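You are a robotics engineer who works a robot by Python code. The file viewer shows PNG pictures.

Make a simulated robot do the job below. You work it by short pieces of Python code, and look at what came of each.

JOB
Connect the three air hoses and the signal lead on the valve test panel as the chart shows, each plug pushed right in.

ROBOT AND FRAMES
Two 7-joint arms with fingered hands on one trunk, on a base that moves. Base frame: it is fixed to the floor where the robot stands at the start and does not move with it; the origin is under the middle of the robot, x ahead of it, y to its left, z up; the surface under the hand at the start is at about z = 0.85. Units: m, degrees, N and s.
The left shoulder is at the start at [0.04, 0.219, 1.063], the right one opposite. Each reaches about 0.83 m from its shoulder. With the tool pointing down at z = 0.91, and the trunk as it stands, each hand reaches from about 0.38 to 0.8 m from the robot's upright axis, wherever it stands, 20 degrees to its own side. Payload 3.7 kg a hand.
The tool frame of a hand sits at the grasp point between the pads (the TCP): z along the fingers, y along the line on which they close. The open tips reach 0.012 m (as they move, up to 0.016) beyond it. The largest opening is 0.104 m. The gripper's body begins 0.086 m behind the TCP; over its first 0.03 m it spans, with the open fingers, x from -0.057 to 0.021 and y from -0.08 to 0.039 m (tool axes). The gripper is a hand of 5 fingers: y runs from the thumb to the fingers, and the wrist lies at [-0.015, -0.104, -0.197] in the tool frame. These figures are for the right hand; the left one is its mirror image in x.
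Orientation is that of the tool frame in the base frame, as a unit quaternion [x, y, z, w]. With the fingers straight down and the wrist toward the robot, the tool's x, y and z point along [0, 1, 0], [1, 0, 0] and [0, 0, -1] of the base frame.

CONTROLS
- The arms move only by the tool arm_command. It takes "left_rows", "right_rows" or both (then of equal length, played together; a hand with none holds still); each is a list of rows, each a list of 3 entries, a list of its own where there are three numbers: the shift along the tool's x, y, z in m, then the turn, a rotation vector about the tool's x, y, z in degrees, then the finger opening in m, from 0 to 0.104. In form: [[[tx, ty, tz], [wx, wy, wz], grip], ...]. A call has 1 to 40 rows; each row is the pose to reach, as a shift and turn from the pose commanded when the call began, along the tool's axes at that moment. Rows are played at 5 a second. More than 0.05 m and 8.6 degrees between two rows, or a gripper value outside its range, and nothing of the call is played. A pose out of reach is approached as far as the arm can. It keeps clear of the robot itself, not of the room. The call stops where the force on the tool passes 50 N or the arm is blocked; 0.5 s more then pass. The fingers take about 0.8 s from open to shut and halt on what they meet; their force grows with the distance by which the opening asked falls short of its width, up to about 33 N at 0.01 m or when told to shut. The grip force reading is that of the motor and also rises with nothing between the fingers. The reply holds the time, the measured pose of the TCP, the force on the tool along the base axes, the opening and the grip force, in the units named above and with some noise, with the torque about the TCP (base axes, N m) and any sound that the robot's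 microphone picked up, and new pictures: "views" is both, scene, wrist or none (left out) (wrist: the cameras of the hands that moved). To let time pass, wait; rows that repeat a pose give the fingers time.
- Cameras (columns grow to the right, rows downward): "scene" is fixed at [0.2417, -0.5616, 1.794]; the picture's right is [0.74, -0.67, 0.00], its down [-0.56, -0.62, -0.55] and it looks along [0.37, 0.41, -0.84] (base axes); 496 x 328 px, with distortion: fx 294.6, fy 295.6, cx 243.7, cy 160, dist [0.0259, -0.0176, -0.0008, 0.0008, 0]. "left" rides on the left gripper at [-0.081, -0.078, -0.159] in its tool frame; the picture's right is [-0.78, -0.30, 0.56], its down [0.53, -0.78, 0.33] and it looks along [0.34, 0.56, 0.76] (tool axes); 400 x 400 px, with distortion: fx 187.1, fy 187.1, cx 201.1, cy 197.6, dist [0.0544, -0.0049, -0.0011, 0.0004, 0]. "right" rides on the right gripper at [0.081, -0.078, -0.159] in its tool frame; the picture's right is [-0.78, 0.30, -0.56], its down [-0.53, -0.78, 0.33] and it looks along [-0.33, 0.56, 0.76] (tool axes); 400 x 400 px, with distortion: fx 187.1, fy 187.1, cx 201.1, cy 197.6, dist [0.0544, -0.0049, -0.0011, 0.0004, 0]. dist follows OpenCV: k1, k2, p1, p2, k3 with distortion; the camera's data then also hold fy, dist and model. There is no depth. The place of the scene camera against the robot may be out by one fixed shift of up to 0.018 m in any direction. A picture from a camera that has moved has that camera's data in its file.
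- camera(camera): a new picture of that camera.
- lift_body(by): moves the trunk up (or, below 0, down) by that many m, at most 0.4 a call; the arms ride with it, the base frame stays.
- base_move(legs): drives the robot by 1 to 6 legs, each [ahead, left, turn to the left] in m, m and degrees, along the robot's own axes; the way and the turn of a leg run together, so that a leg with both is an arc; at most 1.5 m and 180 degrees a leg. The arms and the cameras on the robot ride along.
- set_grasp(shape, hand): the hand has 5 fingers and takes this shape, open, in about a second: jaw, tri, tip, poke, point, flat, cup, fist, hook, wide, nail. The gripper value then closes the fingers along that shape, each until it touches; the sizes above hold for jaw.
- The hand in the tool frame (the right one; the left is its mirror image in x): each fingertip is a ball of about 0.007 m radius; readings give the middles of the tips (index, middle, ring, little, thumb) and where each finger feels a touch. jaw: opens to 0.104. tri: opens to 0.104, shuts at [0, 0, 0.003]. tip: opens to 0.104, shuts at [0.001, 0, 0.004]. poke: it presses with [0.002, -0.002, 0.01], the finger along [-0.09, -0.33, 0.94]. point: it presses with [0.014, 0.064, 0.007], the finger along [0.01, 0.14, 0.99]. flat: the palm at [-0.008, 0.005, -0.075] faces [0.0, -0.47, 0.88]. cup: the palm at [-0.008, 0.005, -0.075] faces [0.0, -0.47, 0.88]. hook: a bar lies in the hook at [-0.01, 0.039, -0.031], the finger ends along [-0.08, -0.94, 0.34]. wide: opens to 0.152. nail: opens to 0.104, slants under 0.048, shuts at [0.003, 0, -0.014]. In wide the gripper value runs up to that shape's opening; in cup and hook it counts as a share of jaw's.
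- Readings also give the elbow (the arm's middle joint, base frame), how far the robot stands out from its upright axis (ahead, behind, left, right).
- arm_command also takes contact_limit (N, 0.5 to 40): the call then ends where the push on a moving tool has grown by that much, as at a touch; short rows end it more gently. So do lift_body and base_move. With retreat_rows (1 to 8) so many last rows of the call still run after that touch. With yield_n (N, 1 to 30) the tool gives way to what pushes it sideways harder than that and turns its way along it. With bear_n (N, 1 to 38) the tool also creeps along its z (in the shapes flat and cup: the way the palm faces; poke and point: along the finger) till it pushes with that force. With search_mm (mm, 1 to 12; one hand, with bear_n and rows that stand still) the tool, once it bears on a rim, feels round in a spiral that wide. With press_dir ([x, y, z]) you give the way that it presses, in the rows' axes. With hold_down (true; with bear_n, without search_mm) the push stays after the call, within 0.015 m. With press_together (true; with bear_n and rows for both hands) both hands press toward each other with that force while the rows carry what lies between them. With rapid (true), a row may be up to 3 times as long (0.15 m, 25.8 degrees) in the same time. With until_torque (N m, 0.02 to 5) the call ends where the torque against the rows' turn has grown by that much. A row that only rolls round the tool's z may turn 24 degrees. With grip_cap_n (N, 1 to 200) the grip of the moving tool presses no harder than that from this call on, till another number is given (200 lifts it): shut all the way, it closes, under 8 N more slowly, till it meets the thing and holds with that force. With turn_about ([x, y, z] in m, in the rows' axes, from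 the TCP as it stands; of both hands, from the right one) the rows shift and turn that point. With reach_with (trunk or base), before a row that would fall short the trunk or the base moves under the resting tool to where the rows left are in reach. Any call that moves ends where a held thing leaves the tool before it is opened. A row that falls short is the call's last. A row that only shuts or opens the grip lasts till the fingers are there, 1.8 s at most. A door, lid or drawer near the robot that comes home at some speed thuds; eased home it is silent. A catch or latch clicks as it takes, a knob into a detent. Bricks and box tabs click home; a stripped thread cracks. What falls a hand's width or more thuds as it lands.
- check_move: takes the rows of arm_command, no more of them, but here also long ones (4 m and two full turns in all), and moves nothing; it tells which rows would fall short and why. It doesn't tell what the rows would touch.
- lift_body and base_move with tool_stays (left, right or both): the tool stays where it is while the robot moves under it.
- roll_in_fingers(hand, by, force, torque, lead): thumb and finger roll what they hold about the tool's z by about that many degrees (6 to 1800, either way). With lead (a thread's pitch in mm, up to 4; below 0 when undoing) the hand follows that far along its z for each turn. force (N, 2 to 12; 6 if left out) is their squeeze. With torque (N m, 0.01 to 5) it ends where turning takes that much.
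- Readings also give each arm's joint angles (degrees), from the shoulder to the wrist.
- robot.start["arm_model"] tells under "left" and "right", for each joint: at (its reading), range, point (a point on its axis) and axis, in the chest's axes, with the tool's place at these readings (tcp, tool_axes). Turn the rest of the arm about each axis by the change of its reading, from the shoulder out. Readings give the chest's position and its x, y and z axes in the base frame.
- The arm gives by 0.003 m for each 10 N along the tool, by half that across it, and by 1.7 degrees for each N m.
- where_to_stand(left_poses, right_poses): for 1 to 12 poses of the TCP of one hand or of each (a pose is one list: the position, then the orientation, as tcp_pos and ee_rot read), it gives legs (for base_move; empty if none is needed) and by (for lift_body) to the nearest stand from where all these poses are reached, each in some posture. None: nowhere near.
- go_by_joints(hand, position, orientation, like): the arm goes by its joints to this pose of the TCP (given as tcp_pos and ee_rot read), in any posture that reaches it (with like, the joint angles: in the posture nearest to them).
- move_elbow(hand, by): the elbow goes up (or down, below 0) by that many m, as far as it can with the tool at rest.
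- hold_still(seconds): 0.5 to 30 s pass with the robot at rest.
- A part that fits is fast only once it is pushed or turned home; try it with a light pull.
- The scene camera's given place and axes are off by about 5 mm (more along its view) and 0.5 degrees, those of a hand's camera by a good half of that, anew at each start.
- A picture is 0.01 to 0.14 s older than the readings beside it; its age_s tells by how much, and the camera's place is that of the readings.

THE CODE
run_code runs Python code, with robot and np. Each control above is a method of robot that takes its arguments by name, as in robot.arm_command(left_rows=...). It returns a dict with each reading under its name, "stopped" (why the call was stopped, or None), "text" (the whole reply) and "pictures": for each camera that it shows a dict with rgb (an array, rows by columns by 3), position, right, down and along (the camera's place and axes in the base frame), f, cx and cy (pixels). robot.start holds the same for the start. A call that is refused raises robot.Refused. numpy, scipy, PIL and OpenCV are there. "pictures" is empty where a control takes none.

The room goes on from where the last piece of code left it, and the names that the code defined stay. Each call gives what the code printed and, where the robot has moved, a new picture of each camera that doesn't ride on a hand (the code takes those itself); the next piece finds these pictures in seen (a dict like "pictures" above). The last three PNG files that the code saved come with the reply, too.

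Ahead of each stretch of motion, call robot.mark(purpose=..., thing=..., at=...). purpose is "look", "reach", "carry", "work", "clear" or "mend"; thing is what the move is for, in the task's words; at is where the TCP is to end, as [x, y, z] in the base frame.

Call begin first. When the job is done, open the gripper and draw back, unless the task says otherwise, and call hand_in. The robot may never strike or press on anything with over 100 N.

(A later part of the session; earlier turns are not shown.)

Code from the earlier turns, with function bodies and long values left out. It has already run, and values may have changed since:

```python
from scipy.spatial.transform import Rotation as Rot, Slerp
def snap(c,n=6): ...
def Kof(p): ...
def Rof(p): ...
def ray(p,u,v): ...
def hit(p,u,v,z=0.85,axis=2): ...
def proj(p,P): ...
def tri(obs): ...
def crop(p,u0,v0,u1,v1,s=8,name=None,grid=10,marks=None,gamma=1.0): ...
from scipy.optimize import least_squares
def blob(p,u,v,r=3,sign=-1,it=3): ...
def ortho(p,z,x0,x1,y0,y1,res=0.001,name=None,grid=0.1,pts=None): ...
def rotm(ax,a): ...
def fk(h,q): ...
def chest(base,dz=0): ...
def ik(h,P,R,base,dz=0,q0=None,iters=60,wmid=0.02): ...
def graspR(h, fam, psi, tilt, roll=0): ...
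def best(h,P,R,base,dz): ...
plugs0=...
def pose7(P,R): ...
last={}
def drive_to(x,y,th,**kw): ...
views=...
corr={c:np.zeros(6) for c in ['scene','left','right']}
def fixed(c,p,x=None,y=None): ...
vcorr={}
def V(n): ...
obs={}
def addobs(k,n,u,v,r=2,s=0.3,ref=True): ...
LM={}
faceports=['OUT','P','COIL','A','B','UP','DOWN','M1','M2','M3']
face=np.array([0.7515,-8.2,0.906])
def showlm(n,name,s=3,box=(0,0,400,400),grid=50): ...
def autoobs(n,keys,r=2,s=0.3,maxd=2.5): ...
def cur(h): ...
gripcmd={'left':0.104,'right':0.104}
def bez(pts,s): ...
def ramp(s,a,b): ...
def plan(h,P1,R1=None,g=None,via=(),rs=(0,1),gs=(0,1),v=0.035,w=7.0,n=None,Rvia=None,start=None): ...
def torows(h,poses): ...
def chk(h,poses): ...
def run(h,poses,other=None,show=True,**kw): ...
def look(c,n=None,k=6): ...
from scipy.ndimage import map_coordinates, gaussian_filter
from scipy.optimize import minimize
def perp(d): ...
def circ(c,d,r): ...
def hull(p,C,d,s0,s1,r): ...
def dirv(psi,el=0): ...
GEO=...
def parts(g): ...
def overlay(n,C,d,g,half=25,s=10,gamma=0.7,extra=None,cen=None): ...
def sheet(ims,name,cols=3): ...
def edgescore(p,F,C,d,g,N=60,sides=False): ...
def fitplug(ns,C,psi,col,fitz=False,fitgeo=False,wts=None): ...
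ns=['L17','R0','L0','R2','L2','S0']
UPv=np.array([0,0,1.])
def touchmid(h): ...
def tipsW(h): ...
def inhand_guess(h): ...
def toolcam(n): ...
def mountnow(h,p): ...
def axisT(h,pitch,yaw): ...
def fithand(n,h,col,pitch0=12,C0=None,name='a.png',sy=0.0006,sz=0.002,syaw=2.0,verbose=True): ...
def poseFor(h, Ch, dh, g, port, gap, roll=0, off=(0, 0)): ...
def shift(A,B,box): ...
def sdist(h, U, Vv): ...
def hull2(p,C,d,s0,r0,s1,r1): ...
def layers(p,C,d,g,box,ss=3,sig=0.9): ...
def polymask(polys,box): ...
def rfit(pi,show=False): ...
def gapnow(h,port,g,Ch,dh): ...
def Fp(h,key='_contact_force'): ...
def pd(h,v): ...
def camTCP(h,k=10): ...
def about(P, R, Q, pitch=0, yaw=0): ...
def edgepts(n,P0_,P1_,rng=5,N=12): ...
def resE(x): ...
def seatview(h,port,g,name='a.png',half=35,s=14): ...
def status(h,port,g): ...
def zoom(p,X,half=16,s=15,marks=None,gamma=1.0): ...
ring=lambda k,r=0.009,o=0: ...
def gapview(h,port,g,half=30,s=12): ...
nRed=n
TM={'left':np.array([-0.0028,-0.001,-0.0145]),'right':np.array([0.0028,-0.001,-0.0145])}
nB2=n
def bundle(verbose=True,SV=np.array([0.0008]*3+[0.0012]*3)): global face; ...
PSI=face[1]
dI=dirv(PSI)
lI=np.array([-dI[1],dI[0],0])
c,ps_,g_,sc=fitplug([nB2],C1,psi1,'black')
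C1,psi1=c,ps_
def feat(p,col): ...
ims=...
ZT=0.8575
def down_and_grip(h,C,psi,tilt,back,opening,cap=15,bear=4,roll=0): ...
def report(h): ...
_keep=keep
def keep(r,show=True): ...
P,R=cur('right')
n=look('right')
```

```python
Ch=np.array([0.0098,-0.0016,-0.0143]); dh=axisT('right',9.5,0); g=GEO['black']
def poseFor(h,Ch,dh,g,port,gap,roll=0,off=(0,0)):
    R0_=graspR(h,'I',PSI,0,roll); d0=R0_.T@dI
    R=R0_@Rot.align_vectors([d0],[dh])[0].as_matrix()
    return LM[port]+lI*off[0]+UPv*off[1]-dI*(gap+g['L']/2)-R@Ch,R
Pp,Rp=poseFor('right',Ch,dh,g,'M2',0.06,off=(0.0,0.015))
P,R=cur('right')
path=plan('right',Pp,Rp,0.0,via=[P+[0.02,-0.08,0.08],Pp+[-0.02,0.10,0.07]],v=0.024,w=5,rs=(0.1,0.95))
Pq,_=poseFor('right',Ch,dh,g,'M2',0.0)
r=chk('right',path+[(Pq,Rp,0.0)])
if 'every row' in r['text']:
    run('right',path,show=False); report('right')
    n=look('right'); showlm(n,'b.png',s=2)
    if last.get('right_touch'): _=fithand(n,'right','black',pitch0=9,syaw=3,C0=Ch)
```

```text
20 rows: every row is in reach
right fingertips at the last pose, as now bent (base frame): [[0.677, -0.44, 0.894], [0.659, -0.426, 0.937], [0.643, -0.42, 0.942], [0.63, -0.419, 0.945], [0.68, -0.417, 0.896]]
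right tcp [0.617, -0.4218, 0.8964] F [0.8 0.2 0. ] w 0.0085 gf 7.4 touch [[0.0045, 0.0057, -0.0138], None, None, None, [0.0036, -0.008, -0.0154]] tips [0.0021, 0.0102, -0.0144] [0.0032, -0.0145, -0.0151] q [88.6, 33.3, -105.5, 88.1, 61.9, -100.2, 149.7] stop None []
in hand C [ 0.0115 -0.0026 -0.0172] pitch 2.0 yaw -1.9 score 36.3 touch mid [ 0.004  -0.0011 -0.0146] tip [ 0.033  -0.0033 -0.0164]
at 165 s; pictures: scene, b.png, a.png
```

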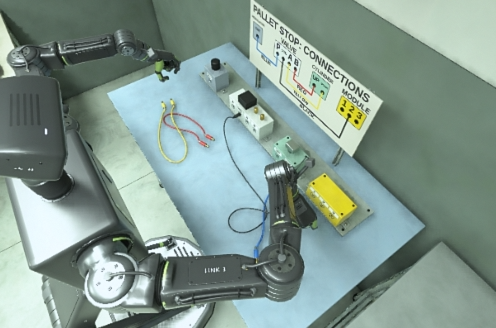

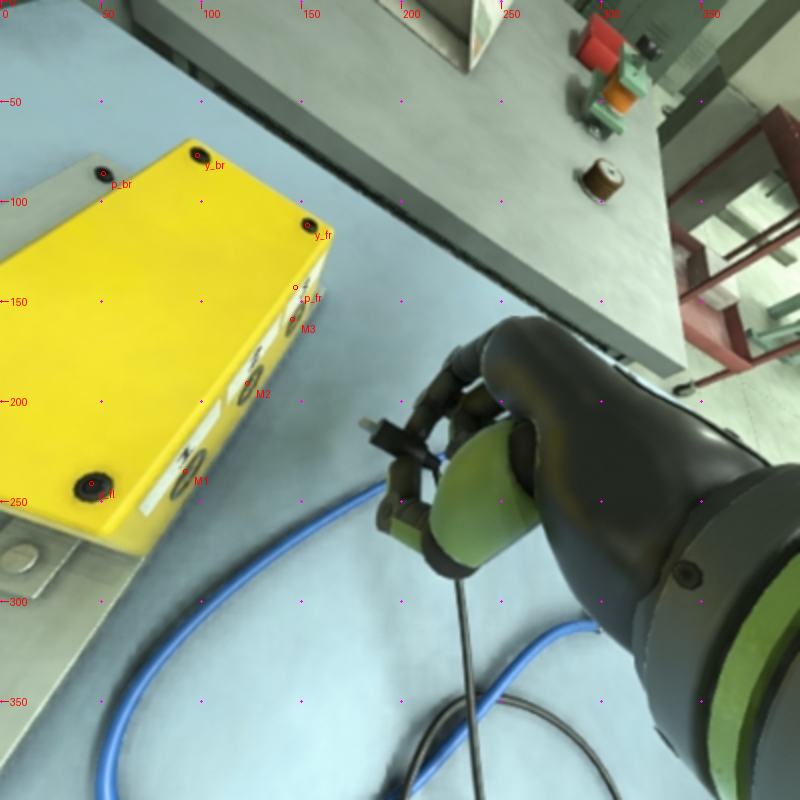

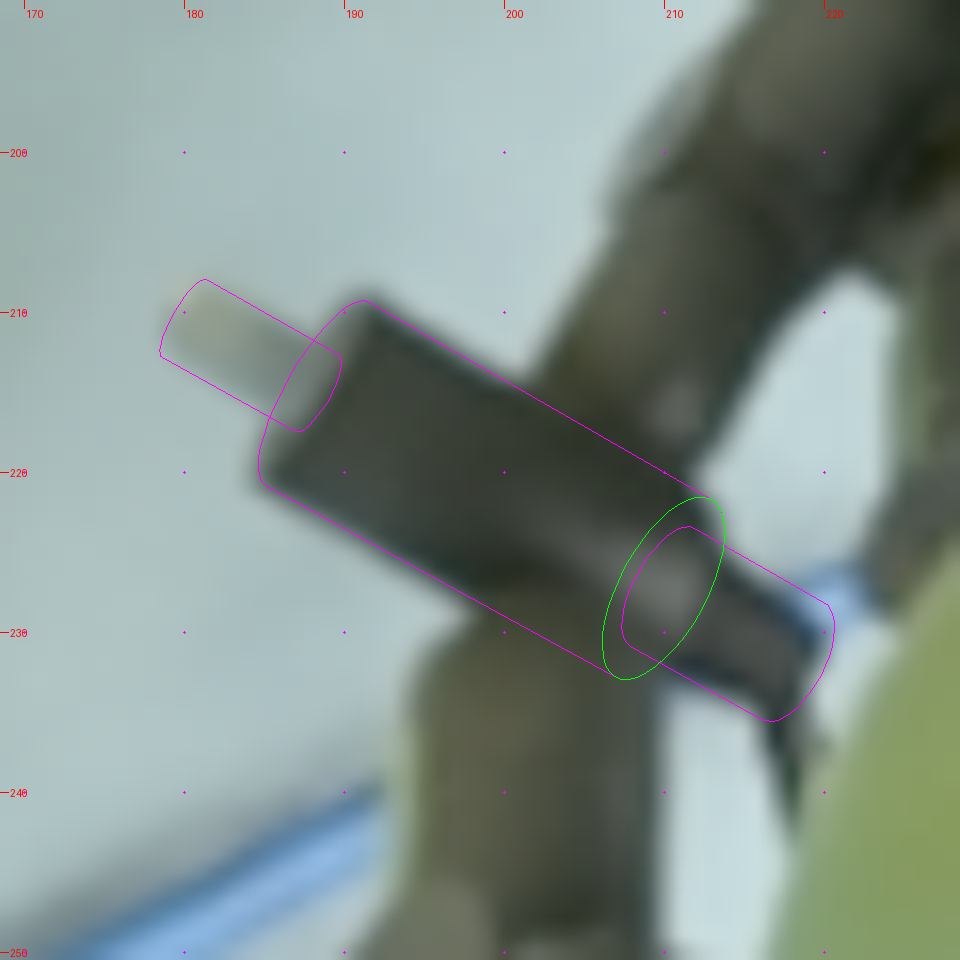

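```python
def fithand(n,h,col,pitch0=8,C0=None,name='a.png',sy=0.0005,sz=0.001,syaw=3.0,sp=3.0,verbose=True,W=2.0):
    g=GEO['black' if col=='black' else 'hose']; p=toolcam(n); F=gaussian_filter(feat(p,col),0.4)
    a,b=touchmid(h); m=(a+b)/2; ft=last[h+'_fingertips']; ym=0.5*m[1]+0.25*(ft[0][1]+ft[4][1])
    if C0 is None: C0=np.array([(-1 if h=='left' else 1)*0.009,ym,m[2]])
    def un(x): return C0+x[:3]*1e-3,pitch0+2*x[3],x[4]
    def sc(x):
        C,pi,ya=un(x); return edgescore(p,F,C,axisT(h,pi,ya),g,N=100)
    def f(x):
        C,pi,ya=un(x); zg=C[2]-(abs(C[0])-abs(m[0]))*np.tan(np.radians(pi))
        return -sc(x)*W+0.5*(((C[1]-ym)/sy)**2+((zg-m[2])/sz)**2+(ya/syaw)**2+((pi-pitch0)/sp)**2)
    b_=min((minimize(f,x0,method='Nelder-Mead',options=dict(initial_simplex=np.vstack([x0,x0+np.eye(5)*1.0]),xatol=0.02,fatol=0.005,maxfev=500)) for x0 in [np.zeros(5),np.r_[2,0,0,0,0.],np.r_[-2,0,0,0,0.],np.r_[0,0,0,0,5.],np.r_[0,0,0,0,-5.]]),key=lambda s:s.fun)
    C,pi,ya=un(b_.x); d=axisT(h,pi,ya)
    if verbose: print('in hand C',C,'pitch %.1f yaw %.1f'%(pi,ya),'score %.1f'%sc(b_.x),'touch mid',m,'tip',C+d*(g['L']/2+g['pl']))
    im=overlay(p,C,d,g,half=32,s=12,gamma=0.6)
    if name: im.save(name)
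    return C,d,im
autoobs(n,['y_fl'],r=7,maxd=3); autoobs(n,['y_fr','y_br','p_br'],r=4,maxd=3)
Ch,dh,_=fithand(n,'right','black',pitch0=8,C0=Ch,name='c.png')
def lineup(h,port,g,off=(0,0),gap=None,roll=0):
    Pp,Rp=poseFor(h,Ch,dh,g,port,g['pl']+0.004 if gap is None else gap,roll=roll,off=off)
    P,R=cur(h)
    run(h,plan(h,Pp,Rp,0.0,via=[Pp-dI*0.012] if np.linalg.norm(Pp-P)>0.025 else [],v=0.014,w=4),show=False)
    print('lined up:',gapnow(h,port,g,Ch,dh)); return Pp,Rp
def press(h,port,g,F,n,shift=np.zeros(3),R1=None,cap=None):
    P,R=cur(h); kw={} if cap is None else dict(grip_cap_n=cap)
    r=run(h,[(P+shift*min(1,(i+1)/3),R if R1 is None else R1,0.0) for i in range(n)],bear_n=F,press_dir=pd(h,dI),show=False,**kw)
    print('press',F,':',gapnow(h,port,g,Ch,dh),'mean',Fp(h,'_mean force') if h+'_mean force' in last else None,'T',last[h+'_ft_torque']); report(h)
    return 'snap' in r['text'] or 'click' in r['text']
Pp,Rp=lineup('right','M2',g,off=(0,0.0005))
robot.mark(purpose="work",thing="signal lead plug into module 2",at=[float(a) for a in Pp+dI*0.013])
P,R=cur('right'); e=(Pp-P)-dI*((Pp-P)@dI)
press('right','M2',g,5,9,shift=0.6*e)
gapview('right','M2',g).save('a.png')
```

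```text
in hand C [ 0.0108 -0.0017 -0.0155] pitch 5.4 yaw -0.2 score 34.8 touch mid [ 0.004  -0.0011 -0.0146] tip [ 0.0322 -0.0017 -0.0135]
lined up: gap 10.8 mm, pin tip left 1.0 up 1.6
press 5 : gap 7.0 mm, pin tip left 0.3 up 0.3 mean [-3.1  0.2  0.3] T [-0.01, -0.06, 0.03]
right tcp [0.6694, -0.4274, 0.8829] F [-3.   1.1  0.1] w 0.0078 gf 15.8 touch [[0.0032, 0.0062, -0.0137], None, None, None, [0.0015, -0.008, -0.0156]] tips [0.0021, 0.0102, -0.0144] [0.0017, -0.013, -0.0162] q [86.0, 24.1, -104.1, 66.1, 62.8, -96.4, 136.7] stop None []
at 169 s; pictures: scene, c.png, a.png
```

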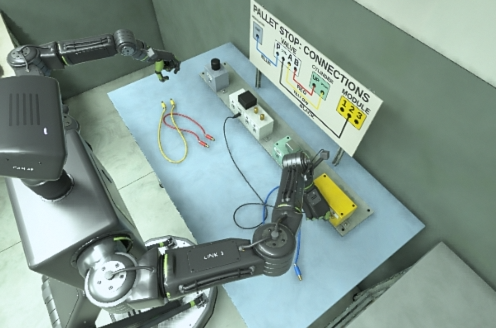

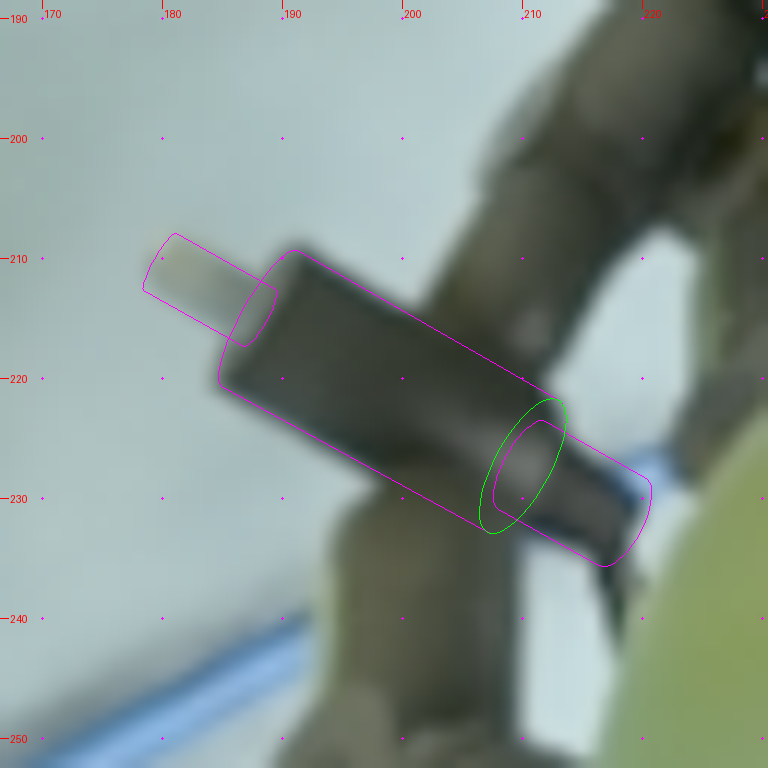

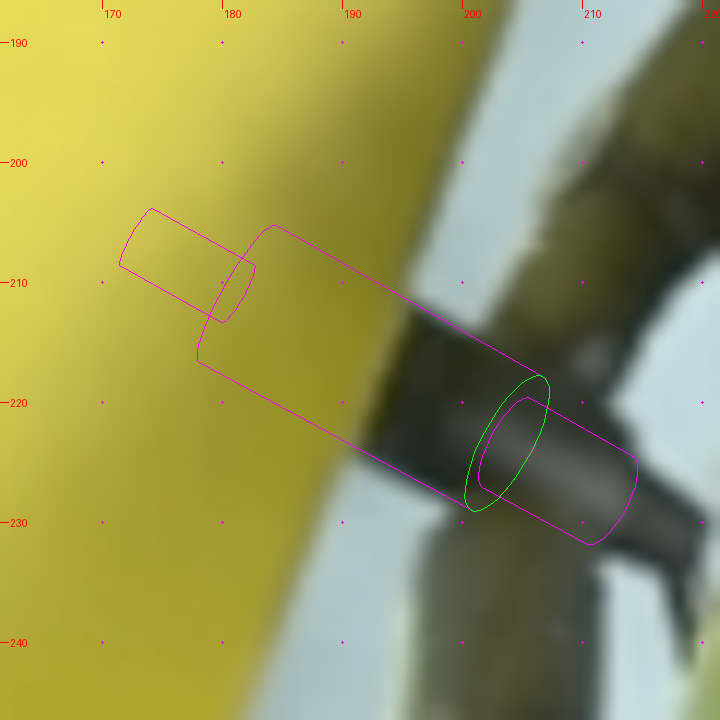

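```python
press('right','M2',g,11,8)
gapview('right','M2',g).save('a.png')
```

```text
press 11 : gap 3.5 mm, pin tip left -0.6 up 0.8 mean [-7.2 -0.1  0.4] T [0.01, -0.2, -0.04]
right tcp [0.6728, -0.4288, 0.8834] F [-11.6  -0.6   0.7] w 0.0078 gf 15.7 touch [[0.0028, 0.0057, -0.0141], None, None, None, [0.001, -0.0079, -0.0143]] tips [0.0021, 0.0102, -0.0144] [0.0013, -0.0118, -0.0157] q [85.7, 23.2, -104.0, 64.0, 62.8, -96.1, 135.6] stop None []
at 171 s; pictures: scene, a.png
```

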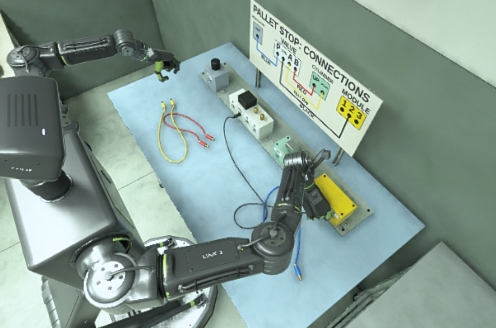

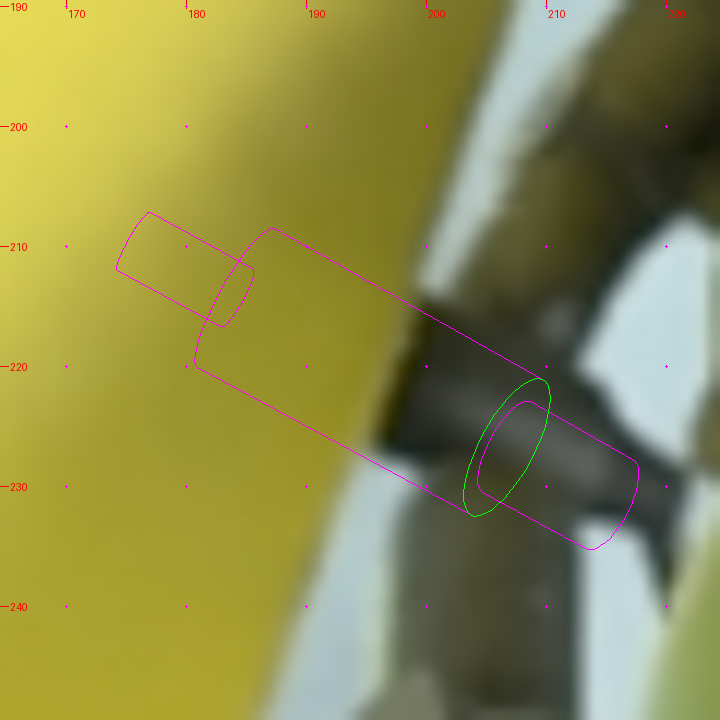

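```python
def pushhome(h,port,g,F,seq,cap=18):
    P,R=cur(h); Q=LM[port]+dI*0.002
    r=run(h,[(*about(P,R,Q,a,b),0.0) for a,b in seq],bear_n=F,press_dir=pd(h,dI),grip_cap_n=cap,show=False)
    print('push',F,':',gapnow(h,port,g,Ch,dh),'mean',Fp(h,'_mean force') if h+'_mean force' in last else None,'T',last[h+'_ft_torque']); report(h)
    return 'snap' in r['text'] or 'click' in r['text']
ok=pushhome('right','M2',g,21,[(0,-1),(0,-2)]+[(0,-3)]*8)
gapview('right','M2',g).save('a.png')
```

```text
push 21 : gap -8.7 mm, pin tip left -1.4 up -0.4 mean [-13.8   0.3   0.3] T [-0.04, -0.19, 0.06]
right tcp [0.6849, -0.4299, 0.8823] F [-13.5   1.5   1.6] w 0.0032 gf 18.1 touch [[0.0051, 0.0057, -0.014], None, None, None, [0.0009, -0.0078, -0.0155]] tips [0.0055, 0.0069, -0.0139] [0.0004, -0.0105, -0.0159] q [85.0, 20.0, -103.3, 57.0, 63.2, -96.0, 134.3] stop None ['heard: snap']
at 173 s; pictures: scene, a.png
```

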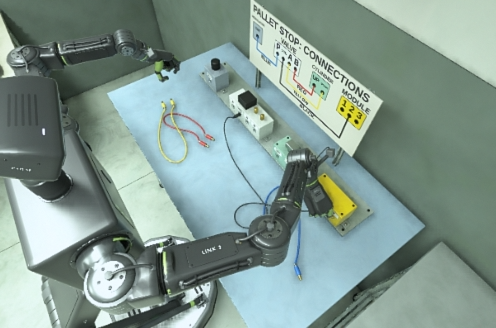

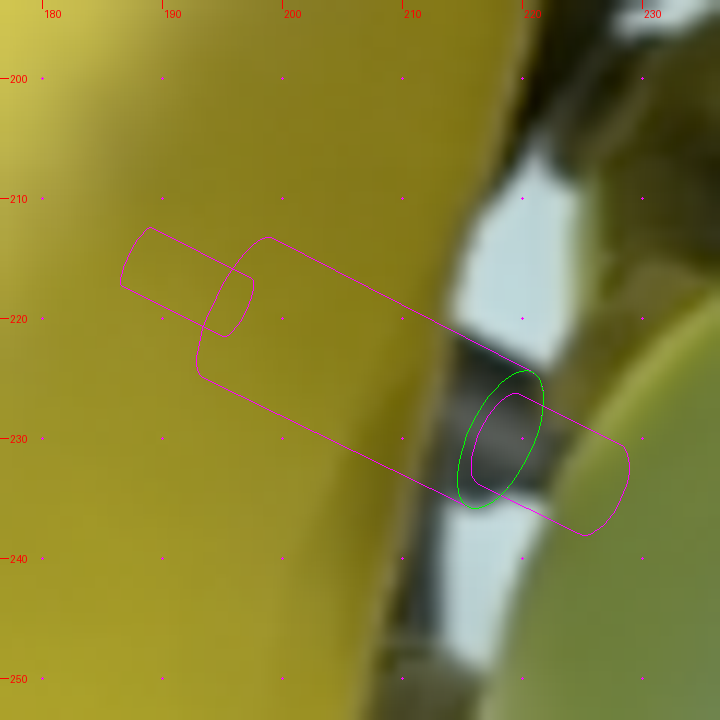

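```python
def pulltest(h,port,g,extra=0.003):
    P,R=cur(h); F=max(-Fp(h)[0],0); s=F*0.00062+extra
    r=run(h,[(P-dI*s*k,R,0.0) for k in [0.4,0.8,1,1,1]],show=False)
    P2,_=cur(h); print('pull: moved back %.1f mm'%((P-P2)@dI*1e3),'F',Fp(h),'mean',Fp(h,'_mean force')); report(h)
pulltest('right','M2',g)
gapview('right','M2',g).save('a.png')
```

```text
pull: moved back 3.5 mm F [ 3.8  1.4 -1.5] mean [4.2 2.2 0.3]
right tcp [0.6816, -0.4282, 0.8829] F [ 3.8  1.4 -1.5] w 0.0032 gf 18.3 touch [[0.0056, 0.0045, -0.0146], None, None, None, [0.0059, -0.0083, -0.0161]] tips [0.0054, 0.0064, -0.0138] [0.0063, -0.0102, -0.0159] q [85.3, 21.7, -103.0, 60.8, 62.9, -96.9, 136.0] stop None []
at 174 s; pictures: scene, a.png
```

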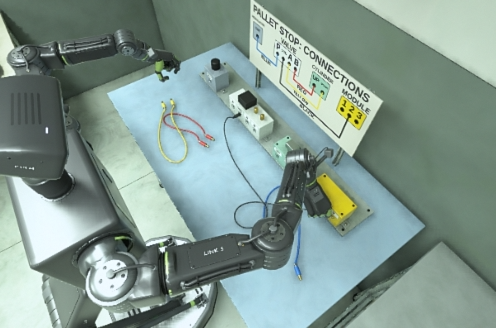

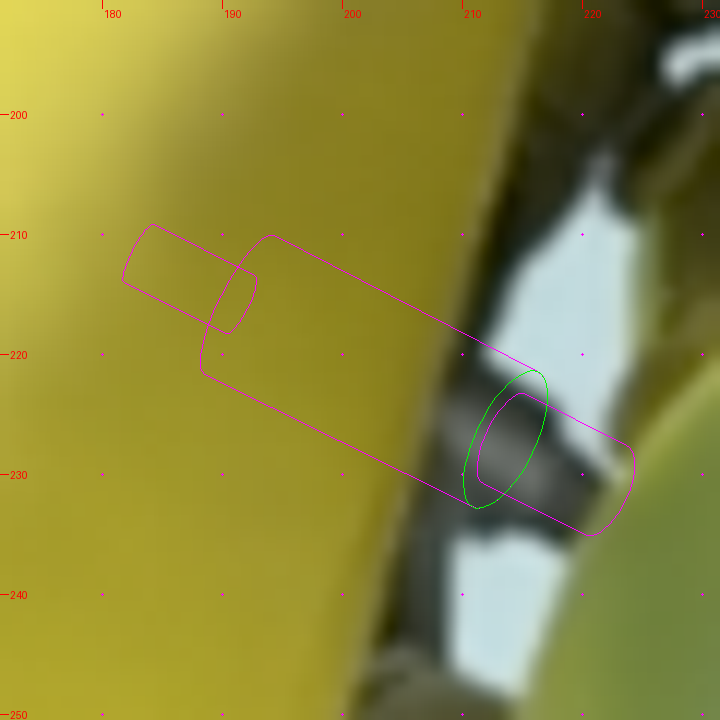

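```python
robot.mark(purpose="clear",thing="signal lead plug at module 2",at=[0.50,-0.44,1.05])
def retreat(h,Pw,Rw,op=0.026,gend=0.03):
    P,R=cur(h); gripcmd[h]=op; P1=P+dI*0.001
    return [(P1,R,op)]+plan(h,Pw,Rw,gend,via=[P+UPv*0.05-dI*0.025,P+UPv*0.1-dI*0.08],v=0.032,w=7,rs=(0.25,1),start=(P1,R))
pr=retreat('right',np.array([0.50,-0.44,1.05]),graspR('right','I',75,5),op=0.024)
C1,psi1=plugs0['red1']; d1=dirv(psi1)
Rg=graspR('left','I',psi1,8); Pg=np.array([C1[0],C1[1],ZT])-0.006*d1-Rg@TM['left']
pl=plan('left',Pg+[0,0,0.04],Rg,0.025,via=[Pg+[0,0.05,0.13]],v=0.025)
chk('right',pr); chk('left',pl+[(Pg,Rg,0.025)])
P,R=cur('right')
run('right',pr[:1],show=False)
robot.mark(purpose="reach",thing="red hose, first plug",at=[float(a) for a in Pg])
run('left',pl,other=pr[1:],show=False); report('left'); report('right')
n=look('left'); nr=look('right'); showlm(nr,'b.png')
c,ps_,g_,sc=fitplug([n],np.r_[C1[:2],0.857],psi1,'red'); print(c,ps_,sc)
overlay(n,c,dirv(ps_),g_,half=40,s=10,extra=tipsW('left'),gamma=0.7).save('a.png')
```

```text
17 rows: every row is in reach
right fingertips at the last pose, as now bent (base frame): [[0.505, -0.437, 1.065], [0.493, -0.452, 1.109], [0.486, -0.467, 1.115], [0.482, -0.479, 1.119], [0.49, -0.432, 1.068]]
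14 rows: every row is in reach
left fingertips at the last pose, as now bent (base frame): [[0.635, 0.082, 0.856], [0.606, 0.091, 0.888], [0.599, 0.107, 0.895], [0.594, 0.118, 0.9], [0.591, 0.072, 0.858]]
left tcp [0.6126, 0.0769, 0.8811] F [ 0.3 -0.5 -0.1] w 0.0264 gf 0.1 touch None tips [-0.0021, 0.0197, -0.0137] [-0.0022, -0.0211, -0.0144] q [49.8, 57.1, -65.5, 121.7, 30.8, -79.8, 86.2] stop None []
right tcp [0.5021, -0.44, 1.0524] F [ 0.3 -0.1 -0.4] w 0.0295 gf 0.0 touch None tips [0.0018, 0.0221, -0.0134] [0.0025, -0.0226, -0.0155] q [108.5, 78.2, -97.0, 128.1, 70.6, -73.0, 61.7] stop None []
[0.6146 0.0698 0.857 ] -75.16976386837493 37.32152975564001
at 179 s; pictures: scene, b.png, a.png
```

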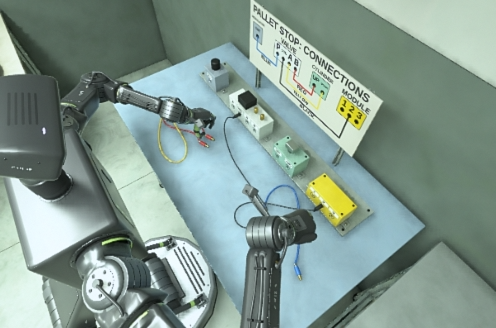

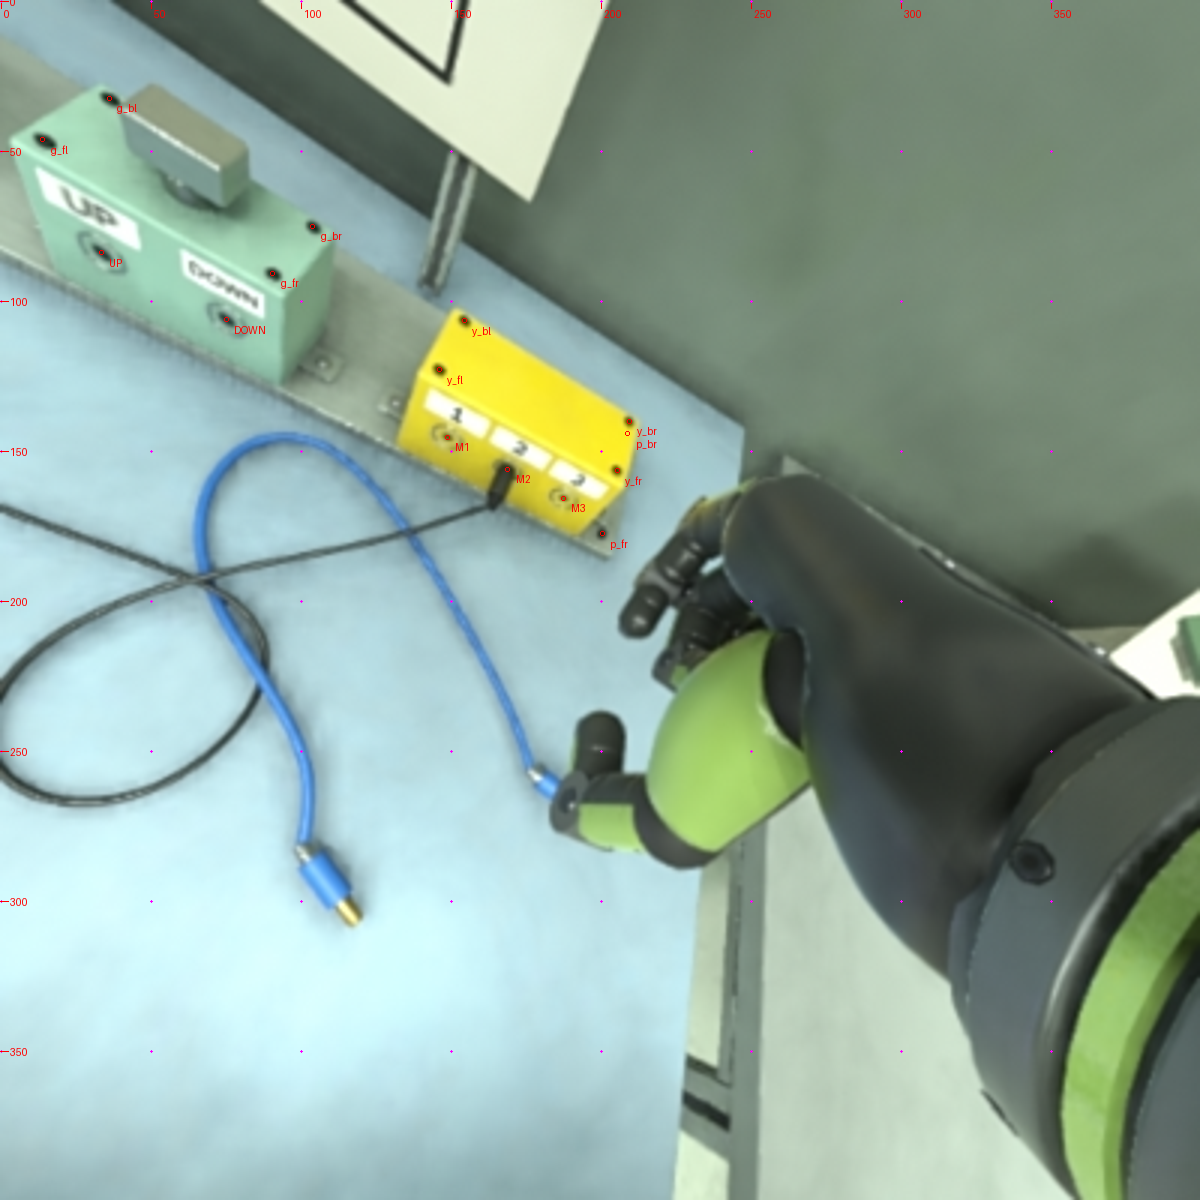

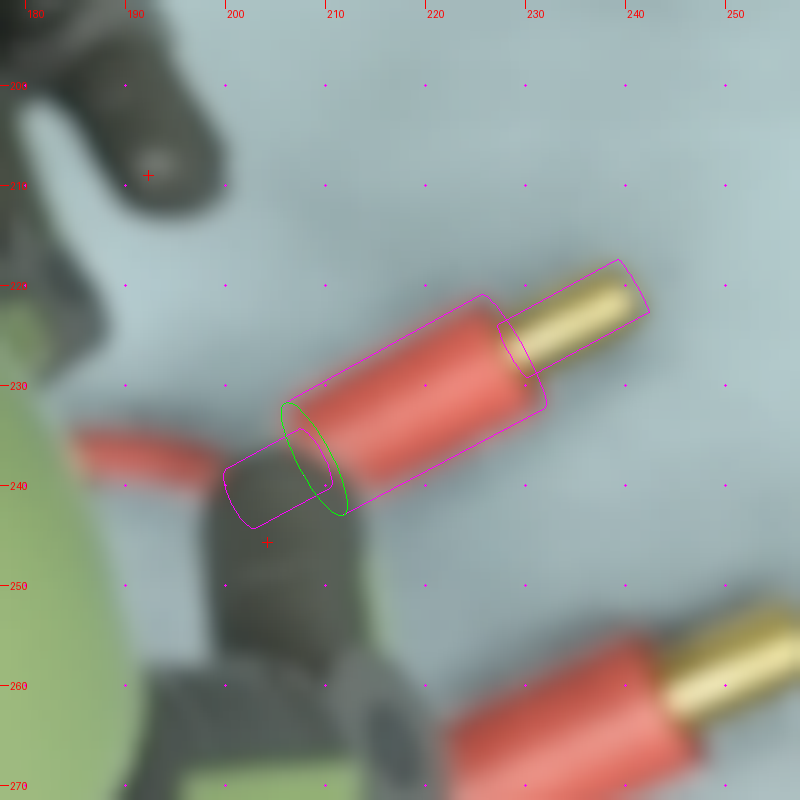

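```python
import inspect
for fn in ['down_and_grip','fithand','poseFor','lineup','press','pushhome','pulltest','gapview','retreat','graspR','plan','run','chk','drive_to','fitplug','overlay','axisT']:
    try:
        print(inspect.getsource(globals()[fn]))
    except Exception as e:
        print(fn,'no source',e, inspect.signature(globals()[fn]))
g=GEO['hose']; print(GEO, c, ps_)
```

```text
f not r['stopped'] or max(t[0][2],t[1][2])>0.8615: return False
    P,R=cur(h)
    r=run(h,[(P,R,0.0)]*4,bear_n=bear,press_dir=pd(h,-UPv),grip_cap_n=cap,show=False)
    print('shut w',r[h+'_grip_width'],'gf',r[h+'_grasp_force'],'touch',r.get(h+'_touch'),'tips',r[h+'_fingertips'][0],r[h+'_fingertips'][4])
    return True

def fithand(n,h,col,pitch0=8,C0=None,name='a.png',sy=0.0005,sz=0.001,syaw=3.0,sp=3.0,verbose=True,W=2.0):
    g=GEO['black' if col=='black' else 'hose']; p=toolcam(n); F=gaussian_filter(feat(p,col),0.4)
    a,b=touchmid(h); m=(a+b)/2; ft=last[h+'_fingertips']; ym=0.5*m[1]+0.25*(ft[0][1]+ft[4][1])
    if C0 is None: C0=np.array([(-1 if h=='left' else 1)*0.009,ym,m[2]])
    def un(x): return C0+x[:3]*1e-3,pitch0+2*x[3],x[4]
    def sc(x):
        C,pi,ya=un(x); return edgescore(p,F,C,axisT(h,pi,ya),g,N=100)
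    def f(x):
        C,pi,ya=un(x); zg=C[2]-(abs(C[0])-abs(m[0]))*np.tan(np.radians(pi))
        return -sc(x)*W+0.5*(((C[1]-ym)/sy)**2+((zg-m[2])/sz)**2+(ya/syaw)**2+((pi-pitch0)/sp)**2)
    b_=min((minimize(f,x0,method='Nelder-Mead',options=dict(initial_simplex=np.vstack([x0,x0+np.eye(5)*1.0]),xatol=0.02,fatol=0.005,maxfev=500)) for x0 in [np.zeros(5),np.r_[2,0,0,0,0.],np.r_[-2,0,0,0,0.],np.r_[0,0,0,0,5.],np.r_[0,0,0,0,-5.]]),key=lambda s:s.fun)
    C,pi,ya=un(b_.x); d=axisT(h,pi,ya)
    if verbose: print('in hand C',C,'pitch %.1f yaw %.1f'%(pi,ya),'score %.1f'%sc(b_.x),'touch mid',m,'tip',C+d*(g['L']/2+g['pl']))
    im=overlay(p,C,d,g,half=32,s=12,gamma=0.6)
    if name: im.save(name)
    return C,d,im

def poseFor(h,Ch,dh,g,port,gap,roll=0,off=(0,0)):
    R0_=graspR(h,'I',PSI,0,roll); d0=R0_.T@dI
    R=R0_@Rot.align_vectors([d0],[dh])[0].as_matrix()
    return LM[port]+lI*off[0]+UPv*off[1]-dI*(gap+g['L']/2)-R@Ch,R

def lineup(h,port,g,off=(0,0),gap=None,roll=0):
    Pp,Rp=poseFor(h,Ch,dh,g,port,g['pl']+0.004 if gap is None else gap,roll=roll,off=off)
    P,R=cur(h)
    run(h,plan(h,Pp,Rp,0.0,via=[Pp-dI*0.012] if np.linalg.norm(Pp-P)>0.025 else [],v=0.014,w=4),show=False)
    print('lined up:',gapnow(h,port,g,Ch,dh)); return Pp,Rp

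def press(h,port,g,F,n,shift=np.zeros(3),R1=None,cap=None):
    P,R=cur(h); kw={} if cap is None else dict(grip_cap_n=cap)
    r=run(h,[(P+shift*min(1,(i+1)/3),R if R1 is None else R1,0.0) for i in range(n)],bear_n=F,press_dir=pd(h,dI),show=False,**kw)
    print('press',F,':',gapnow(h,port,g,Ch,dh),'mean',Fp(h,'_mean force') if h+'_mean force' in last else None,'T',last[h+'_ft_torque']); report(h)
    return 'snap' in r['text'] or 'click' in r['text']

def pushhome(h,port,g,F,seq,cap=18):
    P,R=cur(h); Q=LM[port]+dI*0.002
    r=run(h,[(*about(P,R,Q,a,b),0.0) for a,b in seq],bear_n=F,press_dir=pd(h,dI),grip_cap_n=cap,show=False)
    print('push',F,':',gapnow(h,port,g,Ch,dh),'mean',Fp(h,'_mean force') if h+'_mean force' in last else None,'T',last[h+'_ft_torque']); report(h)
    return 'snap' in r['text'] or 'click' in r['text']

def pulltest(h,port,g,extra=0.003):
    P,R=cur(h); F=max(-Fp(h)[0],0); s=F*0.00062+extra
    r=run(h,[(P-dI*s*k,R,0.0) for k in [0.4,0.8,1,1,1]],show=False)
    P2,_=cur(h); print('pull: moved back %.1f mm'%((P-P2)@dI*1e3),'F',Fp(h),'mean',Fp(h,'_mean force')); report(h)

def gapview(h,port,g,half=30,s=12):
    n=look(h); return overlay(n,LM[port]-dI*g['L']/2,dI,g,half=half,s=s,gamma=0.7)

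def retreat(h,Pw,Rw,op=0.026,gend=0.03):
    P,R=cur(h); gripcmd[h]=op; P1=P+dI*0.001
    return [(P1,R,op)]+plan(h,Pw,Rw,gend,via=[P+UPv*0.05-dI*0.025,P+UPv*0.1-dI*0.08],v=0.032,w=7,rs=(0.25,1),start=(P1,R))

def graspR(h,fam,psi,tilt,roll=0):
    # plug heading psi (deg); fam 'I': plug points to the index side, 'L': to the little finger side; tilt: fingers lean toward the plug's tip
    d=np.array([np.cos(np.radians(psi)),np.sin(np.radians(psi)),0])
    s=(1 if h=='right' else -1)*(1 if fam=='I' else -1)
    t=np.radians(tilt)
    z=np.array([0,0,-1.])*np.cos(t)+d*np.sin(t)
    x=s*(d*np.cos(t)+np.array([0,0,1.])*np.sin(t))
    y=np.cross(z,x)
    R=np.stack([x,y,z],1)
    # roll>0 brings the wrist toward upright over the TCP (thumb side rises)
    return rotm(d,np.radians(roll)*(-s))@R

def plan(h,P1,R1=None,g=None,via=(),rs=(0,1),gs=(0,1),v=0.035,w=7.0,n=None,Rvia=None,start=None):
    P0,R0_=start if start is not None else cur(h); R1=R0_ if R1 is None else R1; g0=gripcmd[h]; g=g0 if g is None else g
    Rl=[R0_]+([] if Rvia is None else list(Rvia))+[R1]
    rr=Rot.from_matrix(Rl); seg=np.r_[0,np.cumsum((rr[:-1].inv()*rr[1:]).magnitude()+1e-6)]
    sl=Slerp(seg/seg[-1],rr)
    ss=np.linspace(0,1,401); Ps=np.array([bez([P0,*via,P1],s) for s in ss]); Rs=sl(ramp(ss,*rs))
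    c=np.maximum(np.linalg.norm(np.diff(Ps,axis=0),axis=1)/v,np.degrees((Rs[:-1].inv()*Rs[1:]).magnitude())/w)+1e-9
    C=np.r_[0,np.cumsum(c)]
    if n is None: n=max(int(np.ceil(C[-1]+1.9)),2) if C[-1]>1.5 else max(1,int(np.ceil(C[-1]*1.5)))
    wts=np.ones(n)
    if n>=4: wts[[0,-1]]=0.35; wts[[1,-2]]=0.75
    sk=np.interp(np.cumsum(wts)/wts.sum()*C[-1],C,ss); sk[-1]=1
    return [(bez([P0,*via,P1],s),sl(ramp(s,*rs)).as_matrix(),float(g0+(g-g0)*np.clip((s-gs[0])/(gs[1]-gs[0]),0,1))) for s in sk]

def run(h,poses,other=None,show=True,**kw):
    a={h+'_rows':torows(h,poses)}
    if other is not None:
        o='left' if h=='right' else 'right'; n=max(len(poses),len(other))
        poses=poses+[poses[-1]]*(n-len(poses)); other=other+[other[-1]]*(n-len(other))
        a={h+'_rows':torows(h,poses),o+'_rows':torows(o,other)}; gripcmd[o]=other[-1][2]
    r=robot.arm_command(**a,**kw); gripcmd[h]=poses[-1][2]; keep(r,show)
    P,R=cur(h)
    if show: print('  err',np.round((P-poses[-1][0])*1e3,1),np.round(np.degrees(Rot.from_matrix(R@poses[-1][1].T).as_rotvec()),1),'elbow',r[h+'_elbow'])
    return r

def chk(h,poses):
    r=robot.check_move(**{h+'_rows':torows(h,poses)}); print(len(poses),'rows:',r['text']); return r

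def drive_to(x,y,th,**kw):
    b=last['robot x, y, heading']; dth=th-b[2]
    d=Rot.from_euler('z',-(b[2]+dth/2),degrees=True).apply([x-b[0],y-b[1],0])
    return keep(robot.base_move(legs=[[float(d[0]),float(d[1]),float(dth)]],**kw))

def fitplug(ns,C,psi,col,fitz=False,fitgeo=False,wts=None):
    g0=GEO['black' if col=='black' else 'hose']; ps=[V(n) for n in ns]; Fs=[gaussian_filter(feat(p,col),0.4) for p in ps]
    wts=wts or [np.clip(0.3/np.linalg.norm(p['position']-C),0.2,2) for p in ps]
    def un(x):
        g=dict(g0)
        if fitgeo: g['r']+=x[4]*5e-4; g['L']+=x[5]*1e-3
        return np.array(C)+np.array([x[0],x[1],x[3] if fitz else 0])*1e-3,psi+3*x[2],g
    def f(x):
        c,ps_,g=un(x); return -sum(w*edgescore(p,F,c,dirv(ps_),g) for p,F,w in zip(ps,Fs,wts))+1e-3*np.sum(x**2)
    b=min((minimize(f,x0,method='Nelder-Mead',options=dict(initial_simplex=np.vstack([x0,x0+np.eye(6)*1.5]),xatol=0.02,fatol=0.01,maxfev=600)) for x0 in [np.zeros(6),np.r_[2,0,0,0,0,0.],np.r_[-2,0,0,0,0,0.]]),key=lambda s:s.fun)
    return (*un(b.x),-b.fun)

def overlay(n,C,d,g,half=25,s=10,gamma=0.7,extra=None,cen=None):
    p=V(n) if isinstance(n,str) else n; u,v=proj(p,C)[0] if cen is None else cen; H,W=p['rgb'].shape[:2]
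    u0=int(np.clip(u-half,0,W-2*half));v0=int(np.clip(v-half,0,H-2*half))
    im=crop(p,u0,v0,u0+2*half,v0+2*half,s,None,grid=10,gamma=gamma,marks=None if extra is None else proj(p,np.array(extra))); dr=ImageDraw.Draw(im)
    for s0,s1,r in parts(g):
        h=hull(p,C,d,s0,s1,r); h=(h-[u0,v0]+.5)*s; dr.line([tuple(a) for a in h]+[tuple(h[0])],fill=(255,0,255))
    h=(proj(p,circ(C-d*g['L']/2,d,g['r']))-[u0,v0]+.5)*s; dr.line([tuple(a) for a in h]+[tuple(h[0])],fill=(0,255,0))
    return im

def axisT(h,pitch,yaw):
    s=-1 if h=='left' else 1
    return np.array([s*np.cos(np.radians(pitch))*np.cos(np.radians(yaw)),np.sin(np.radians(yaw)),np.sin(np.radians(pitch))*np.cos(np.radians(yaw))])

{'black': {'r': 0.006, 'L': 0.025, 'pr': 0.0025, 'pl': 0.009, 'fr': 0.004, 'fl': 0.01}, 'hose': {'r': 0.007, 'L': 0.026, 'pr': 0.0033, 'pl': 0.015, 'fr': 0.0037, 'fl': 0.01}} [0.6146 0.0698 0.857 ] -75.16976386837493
at 179 s; pictures: none, as the robot has not moved
```

```python
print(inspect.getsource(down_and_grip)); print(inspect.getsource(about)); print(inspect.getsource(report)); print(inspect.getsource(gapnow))
n=look('left'); print(n)
from PIL import Image
Image.fromarray(V(n)['rgb']).resize((1000,1000),Image.LANCZOS).save('a.png')
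c2,p2,_,s2=fitplug([n],c,-76,'red'); print(c2,p2,s2)
overlay(n,c2,dirv(p2),g,half=50,s=8,extra=tipsW('left')).save('b.png')
ns=look('scene'); Image.fromarray(V(ns)['rgb']).resize((1488,984),Image.LANCZOS).save('c.png')
```

```text
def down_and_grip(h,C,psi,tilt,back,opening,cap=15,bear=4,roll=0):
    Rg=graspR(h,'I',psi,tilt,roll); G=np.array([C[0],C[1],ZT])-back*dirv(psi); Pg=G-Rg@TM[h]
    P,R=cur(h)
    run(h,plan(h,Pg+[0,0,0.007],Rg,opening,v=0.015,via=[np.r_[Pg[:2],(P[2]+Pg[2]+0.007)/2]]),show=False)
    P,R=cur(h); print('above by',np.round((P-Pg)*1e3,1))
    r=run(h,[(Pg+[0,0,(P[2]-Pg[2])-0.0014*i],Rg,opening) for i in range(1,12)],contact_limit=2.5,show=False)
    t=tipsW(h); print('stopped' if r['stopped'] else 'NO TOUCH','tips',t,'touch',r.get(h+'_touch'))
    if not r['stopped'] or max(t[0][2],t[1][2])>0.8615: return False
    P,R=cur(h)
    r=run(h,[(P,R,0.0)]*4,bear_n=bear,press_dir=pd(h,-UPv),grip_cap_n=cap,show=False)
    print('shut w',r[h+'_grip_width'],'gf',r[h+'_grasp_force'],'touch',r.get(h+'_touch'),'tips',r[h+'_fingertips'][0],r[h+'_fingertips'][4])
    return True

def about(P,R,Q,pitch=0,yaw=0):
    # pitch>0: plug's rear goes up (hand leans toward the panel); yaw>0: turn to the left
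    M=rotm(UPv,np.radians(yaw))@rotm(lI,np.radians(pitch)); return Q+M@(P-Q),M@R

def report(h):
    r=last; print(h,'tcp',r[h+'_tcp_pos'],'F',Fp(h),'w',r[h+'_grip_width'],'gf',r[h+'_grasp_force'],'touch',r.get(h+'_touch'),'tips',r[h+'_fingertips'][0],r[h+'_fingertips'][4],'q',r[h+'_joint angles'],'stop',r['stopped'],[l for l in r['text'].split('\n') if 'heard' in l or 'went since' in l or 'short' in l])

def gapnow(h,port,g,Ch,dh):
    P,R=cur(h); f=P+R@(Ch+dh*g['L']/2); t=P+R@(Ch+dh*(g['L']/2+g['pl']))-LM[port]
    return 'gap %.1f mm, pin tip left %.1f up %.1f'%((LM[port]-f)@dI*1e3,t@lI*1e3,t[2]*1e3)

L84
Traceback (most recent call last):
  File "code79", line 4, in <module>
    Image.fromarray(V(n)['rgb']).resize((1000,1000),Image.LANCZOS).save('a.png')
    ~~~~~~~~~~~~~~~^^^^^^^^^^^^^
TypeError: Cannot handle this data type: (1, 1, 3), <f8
at 179 s; pictures: none, as the robot has not moved
```

```python
def big(n,name,s=2.5,gamma=1.0):
    a=np.asarray(V(n)['rgb'],float)
    if a.max()>1.5: a=a/255
    a=(np.clip(a,0,1)**gamma*255).astype(np.uint8)
    im=Image.fromarray(a); im=im.resize((int(im.width*s),int(im.height*s)),Image.LANCZOS)
    if name: im.save(name)
    return im
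big(n,'a.png')
c2,p2,_,s2=fitplug([n],c,-76,'red'); print(c2,p2,s2)
overlay(n,c2,dirv(p2),g,half=50,s=8,extra=tipsW('left')).save('b.png')
ns=look('scene'); big(ns,'c.png',3)
```

```text
[0.6146 0.0697 0.857 ] -75.24385981126352 38.90383592192369
at 179 s; pictures: a.png, b.png, c.png
```

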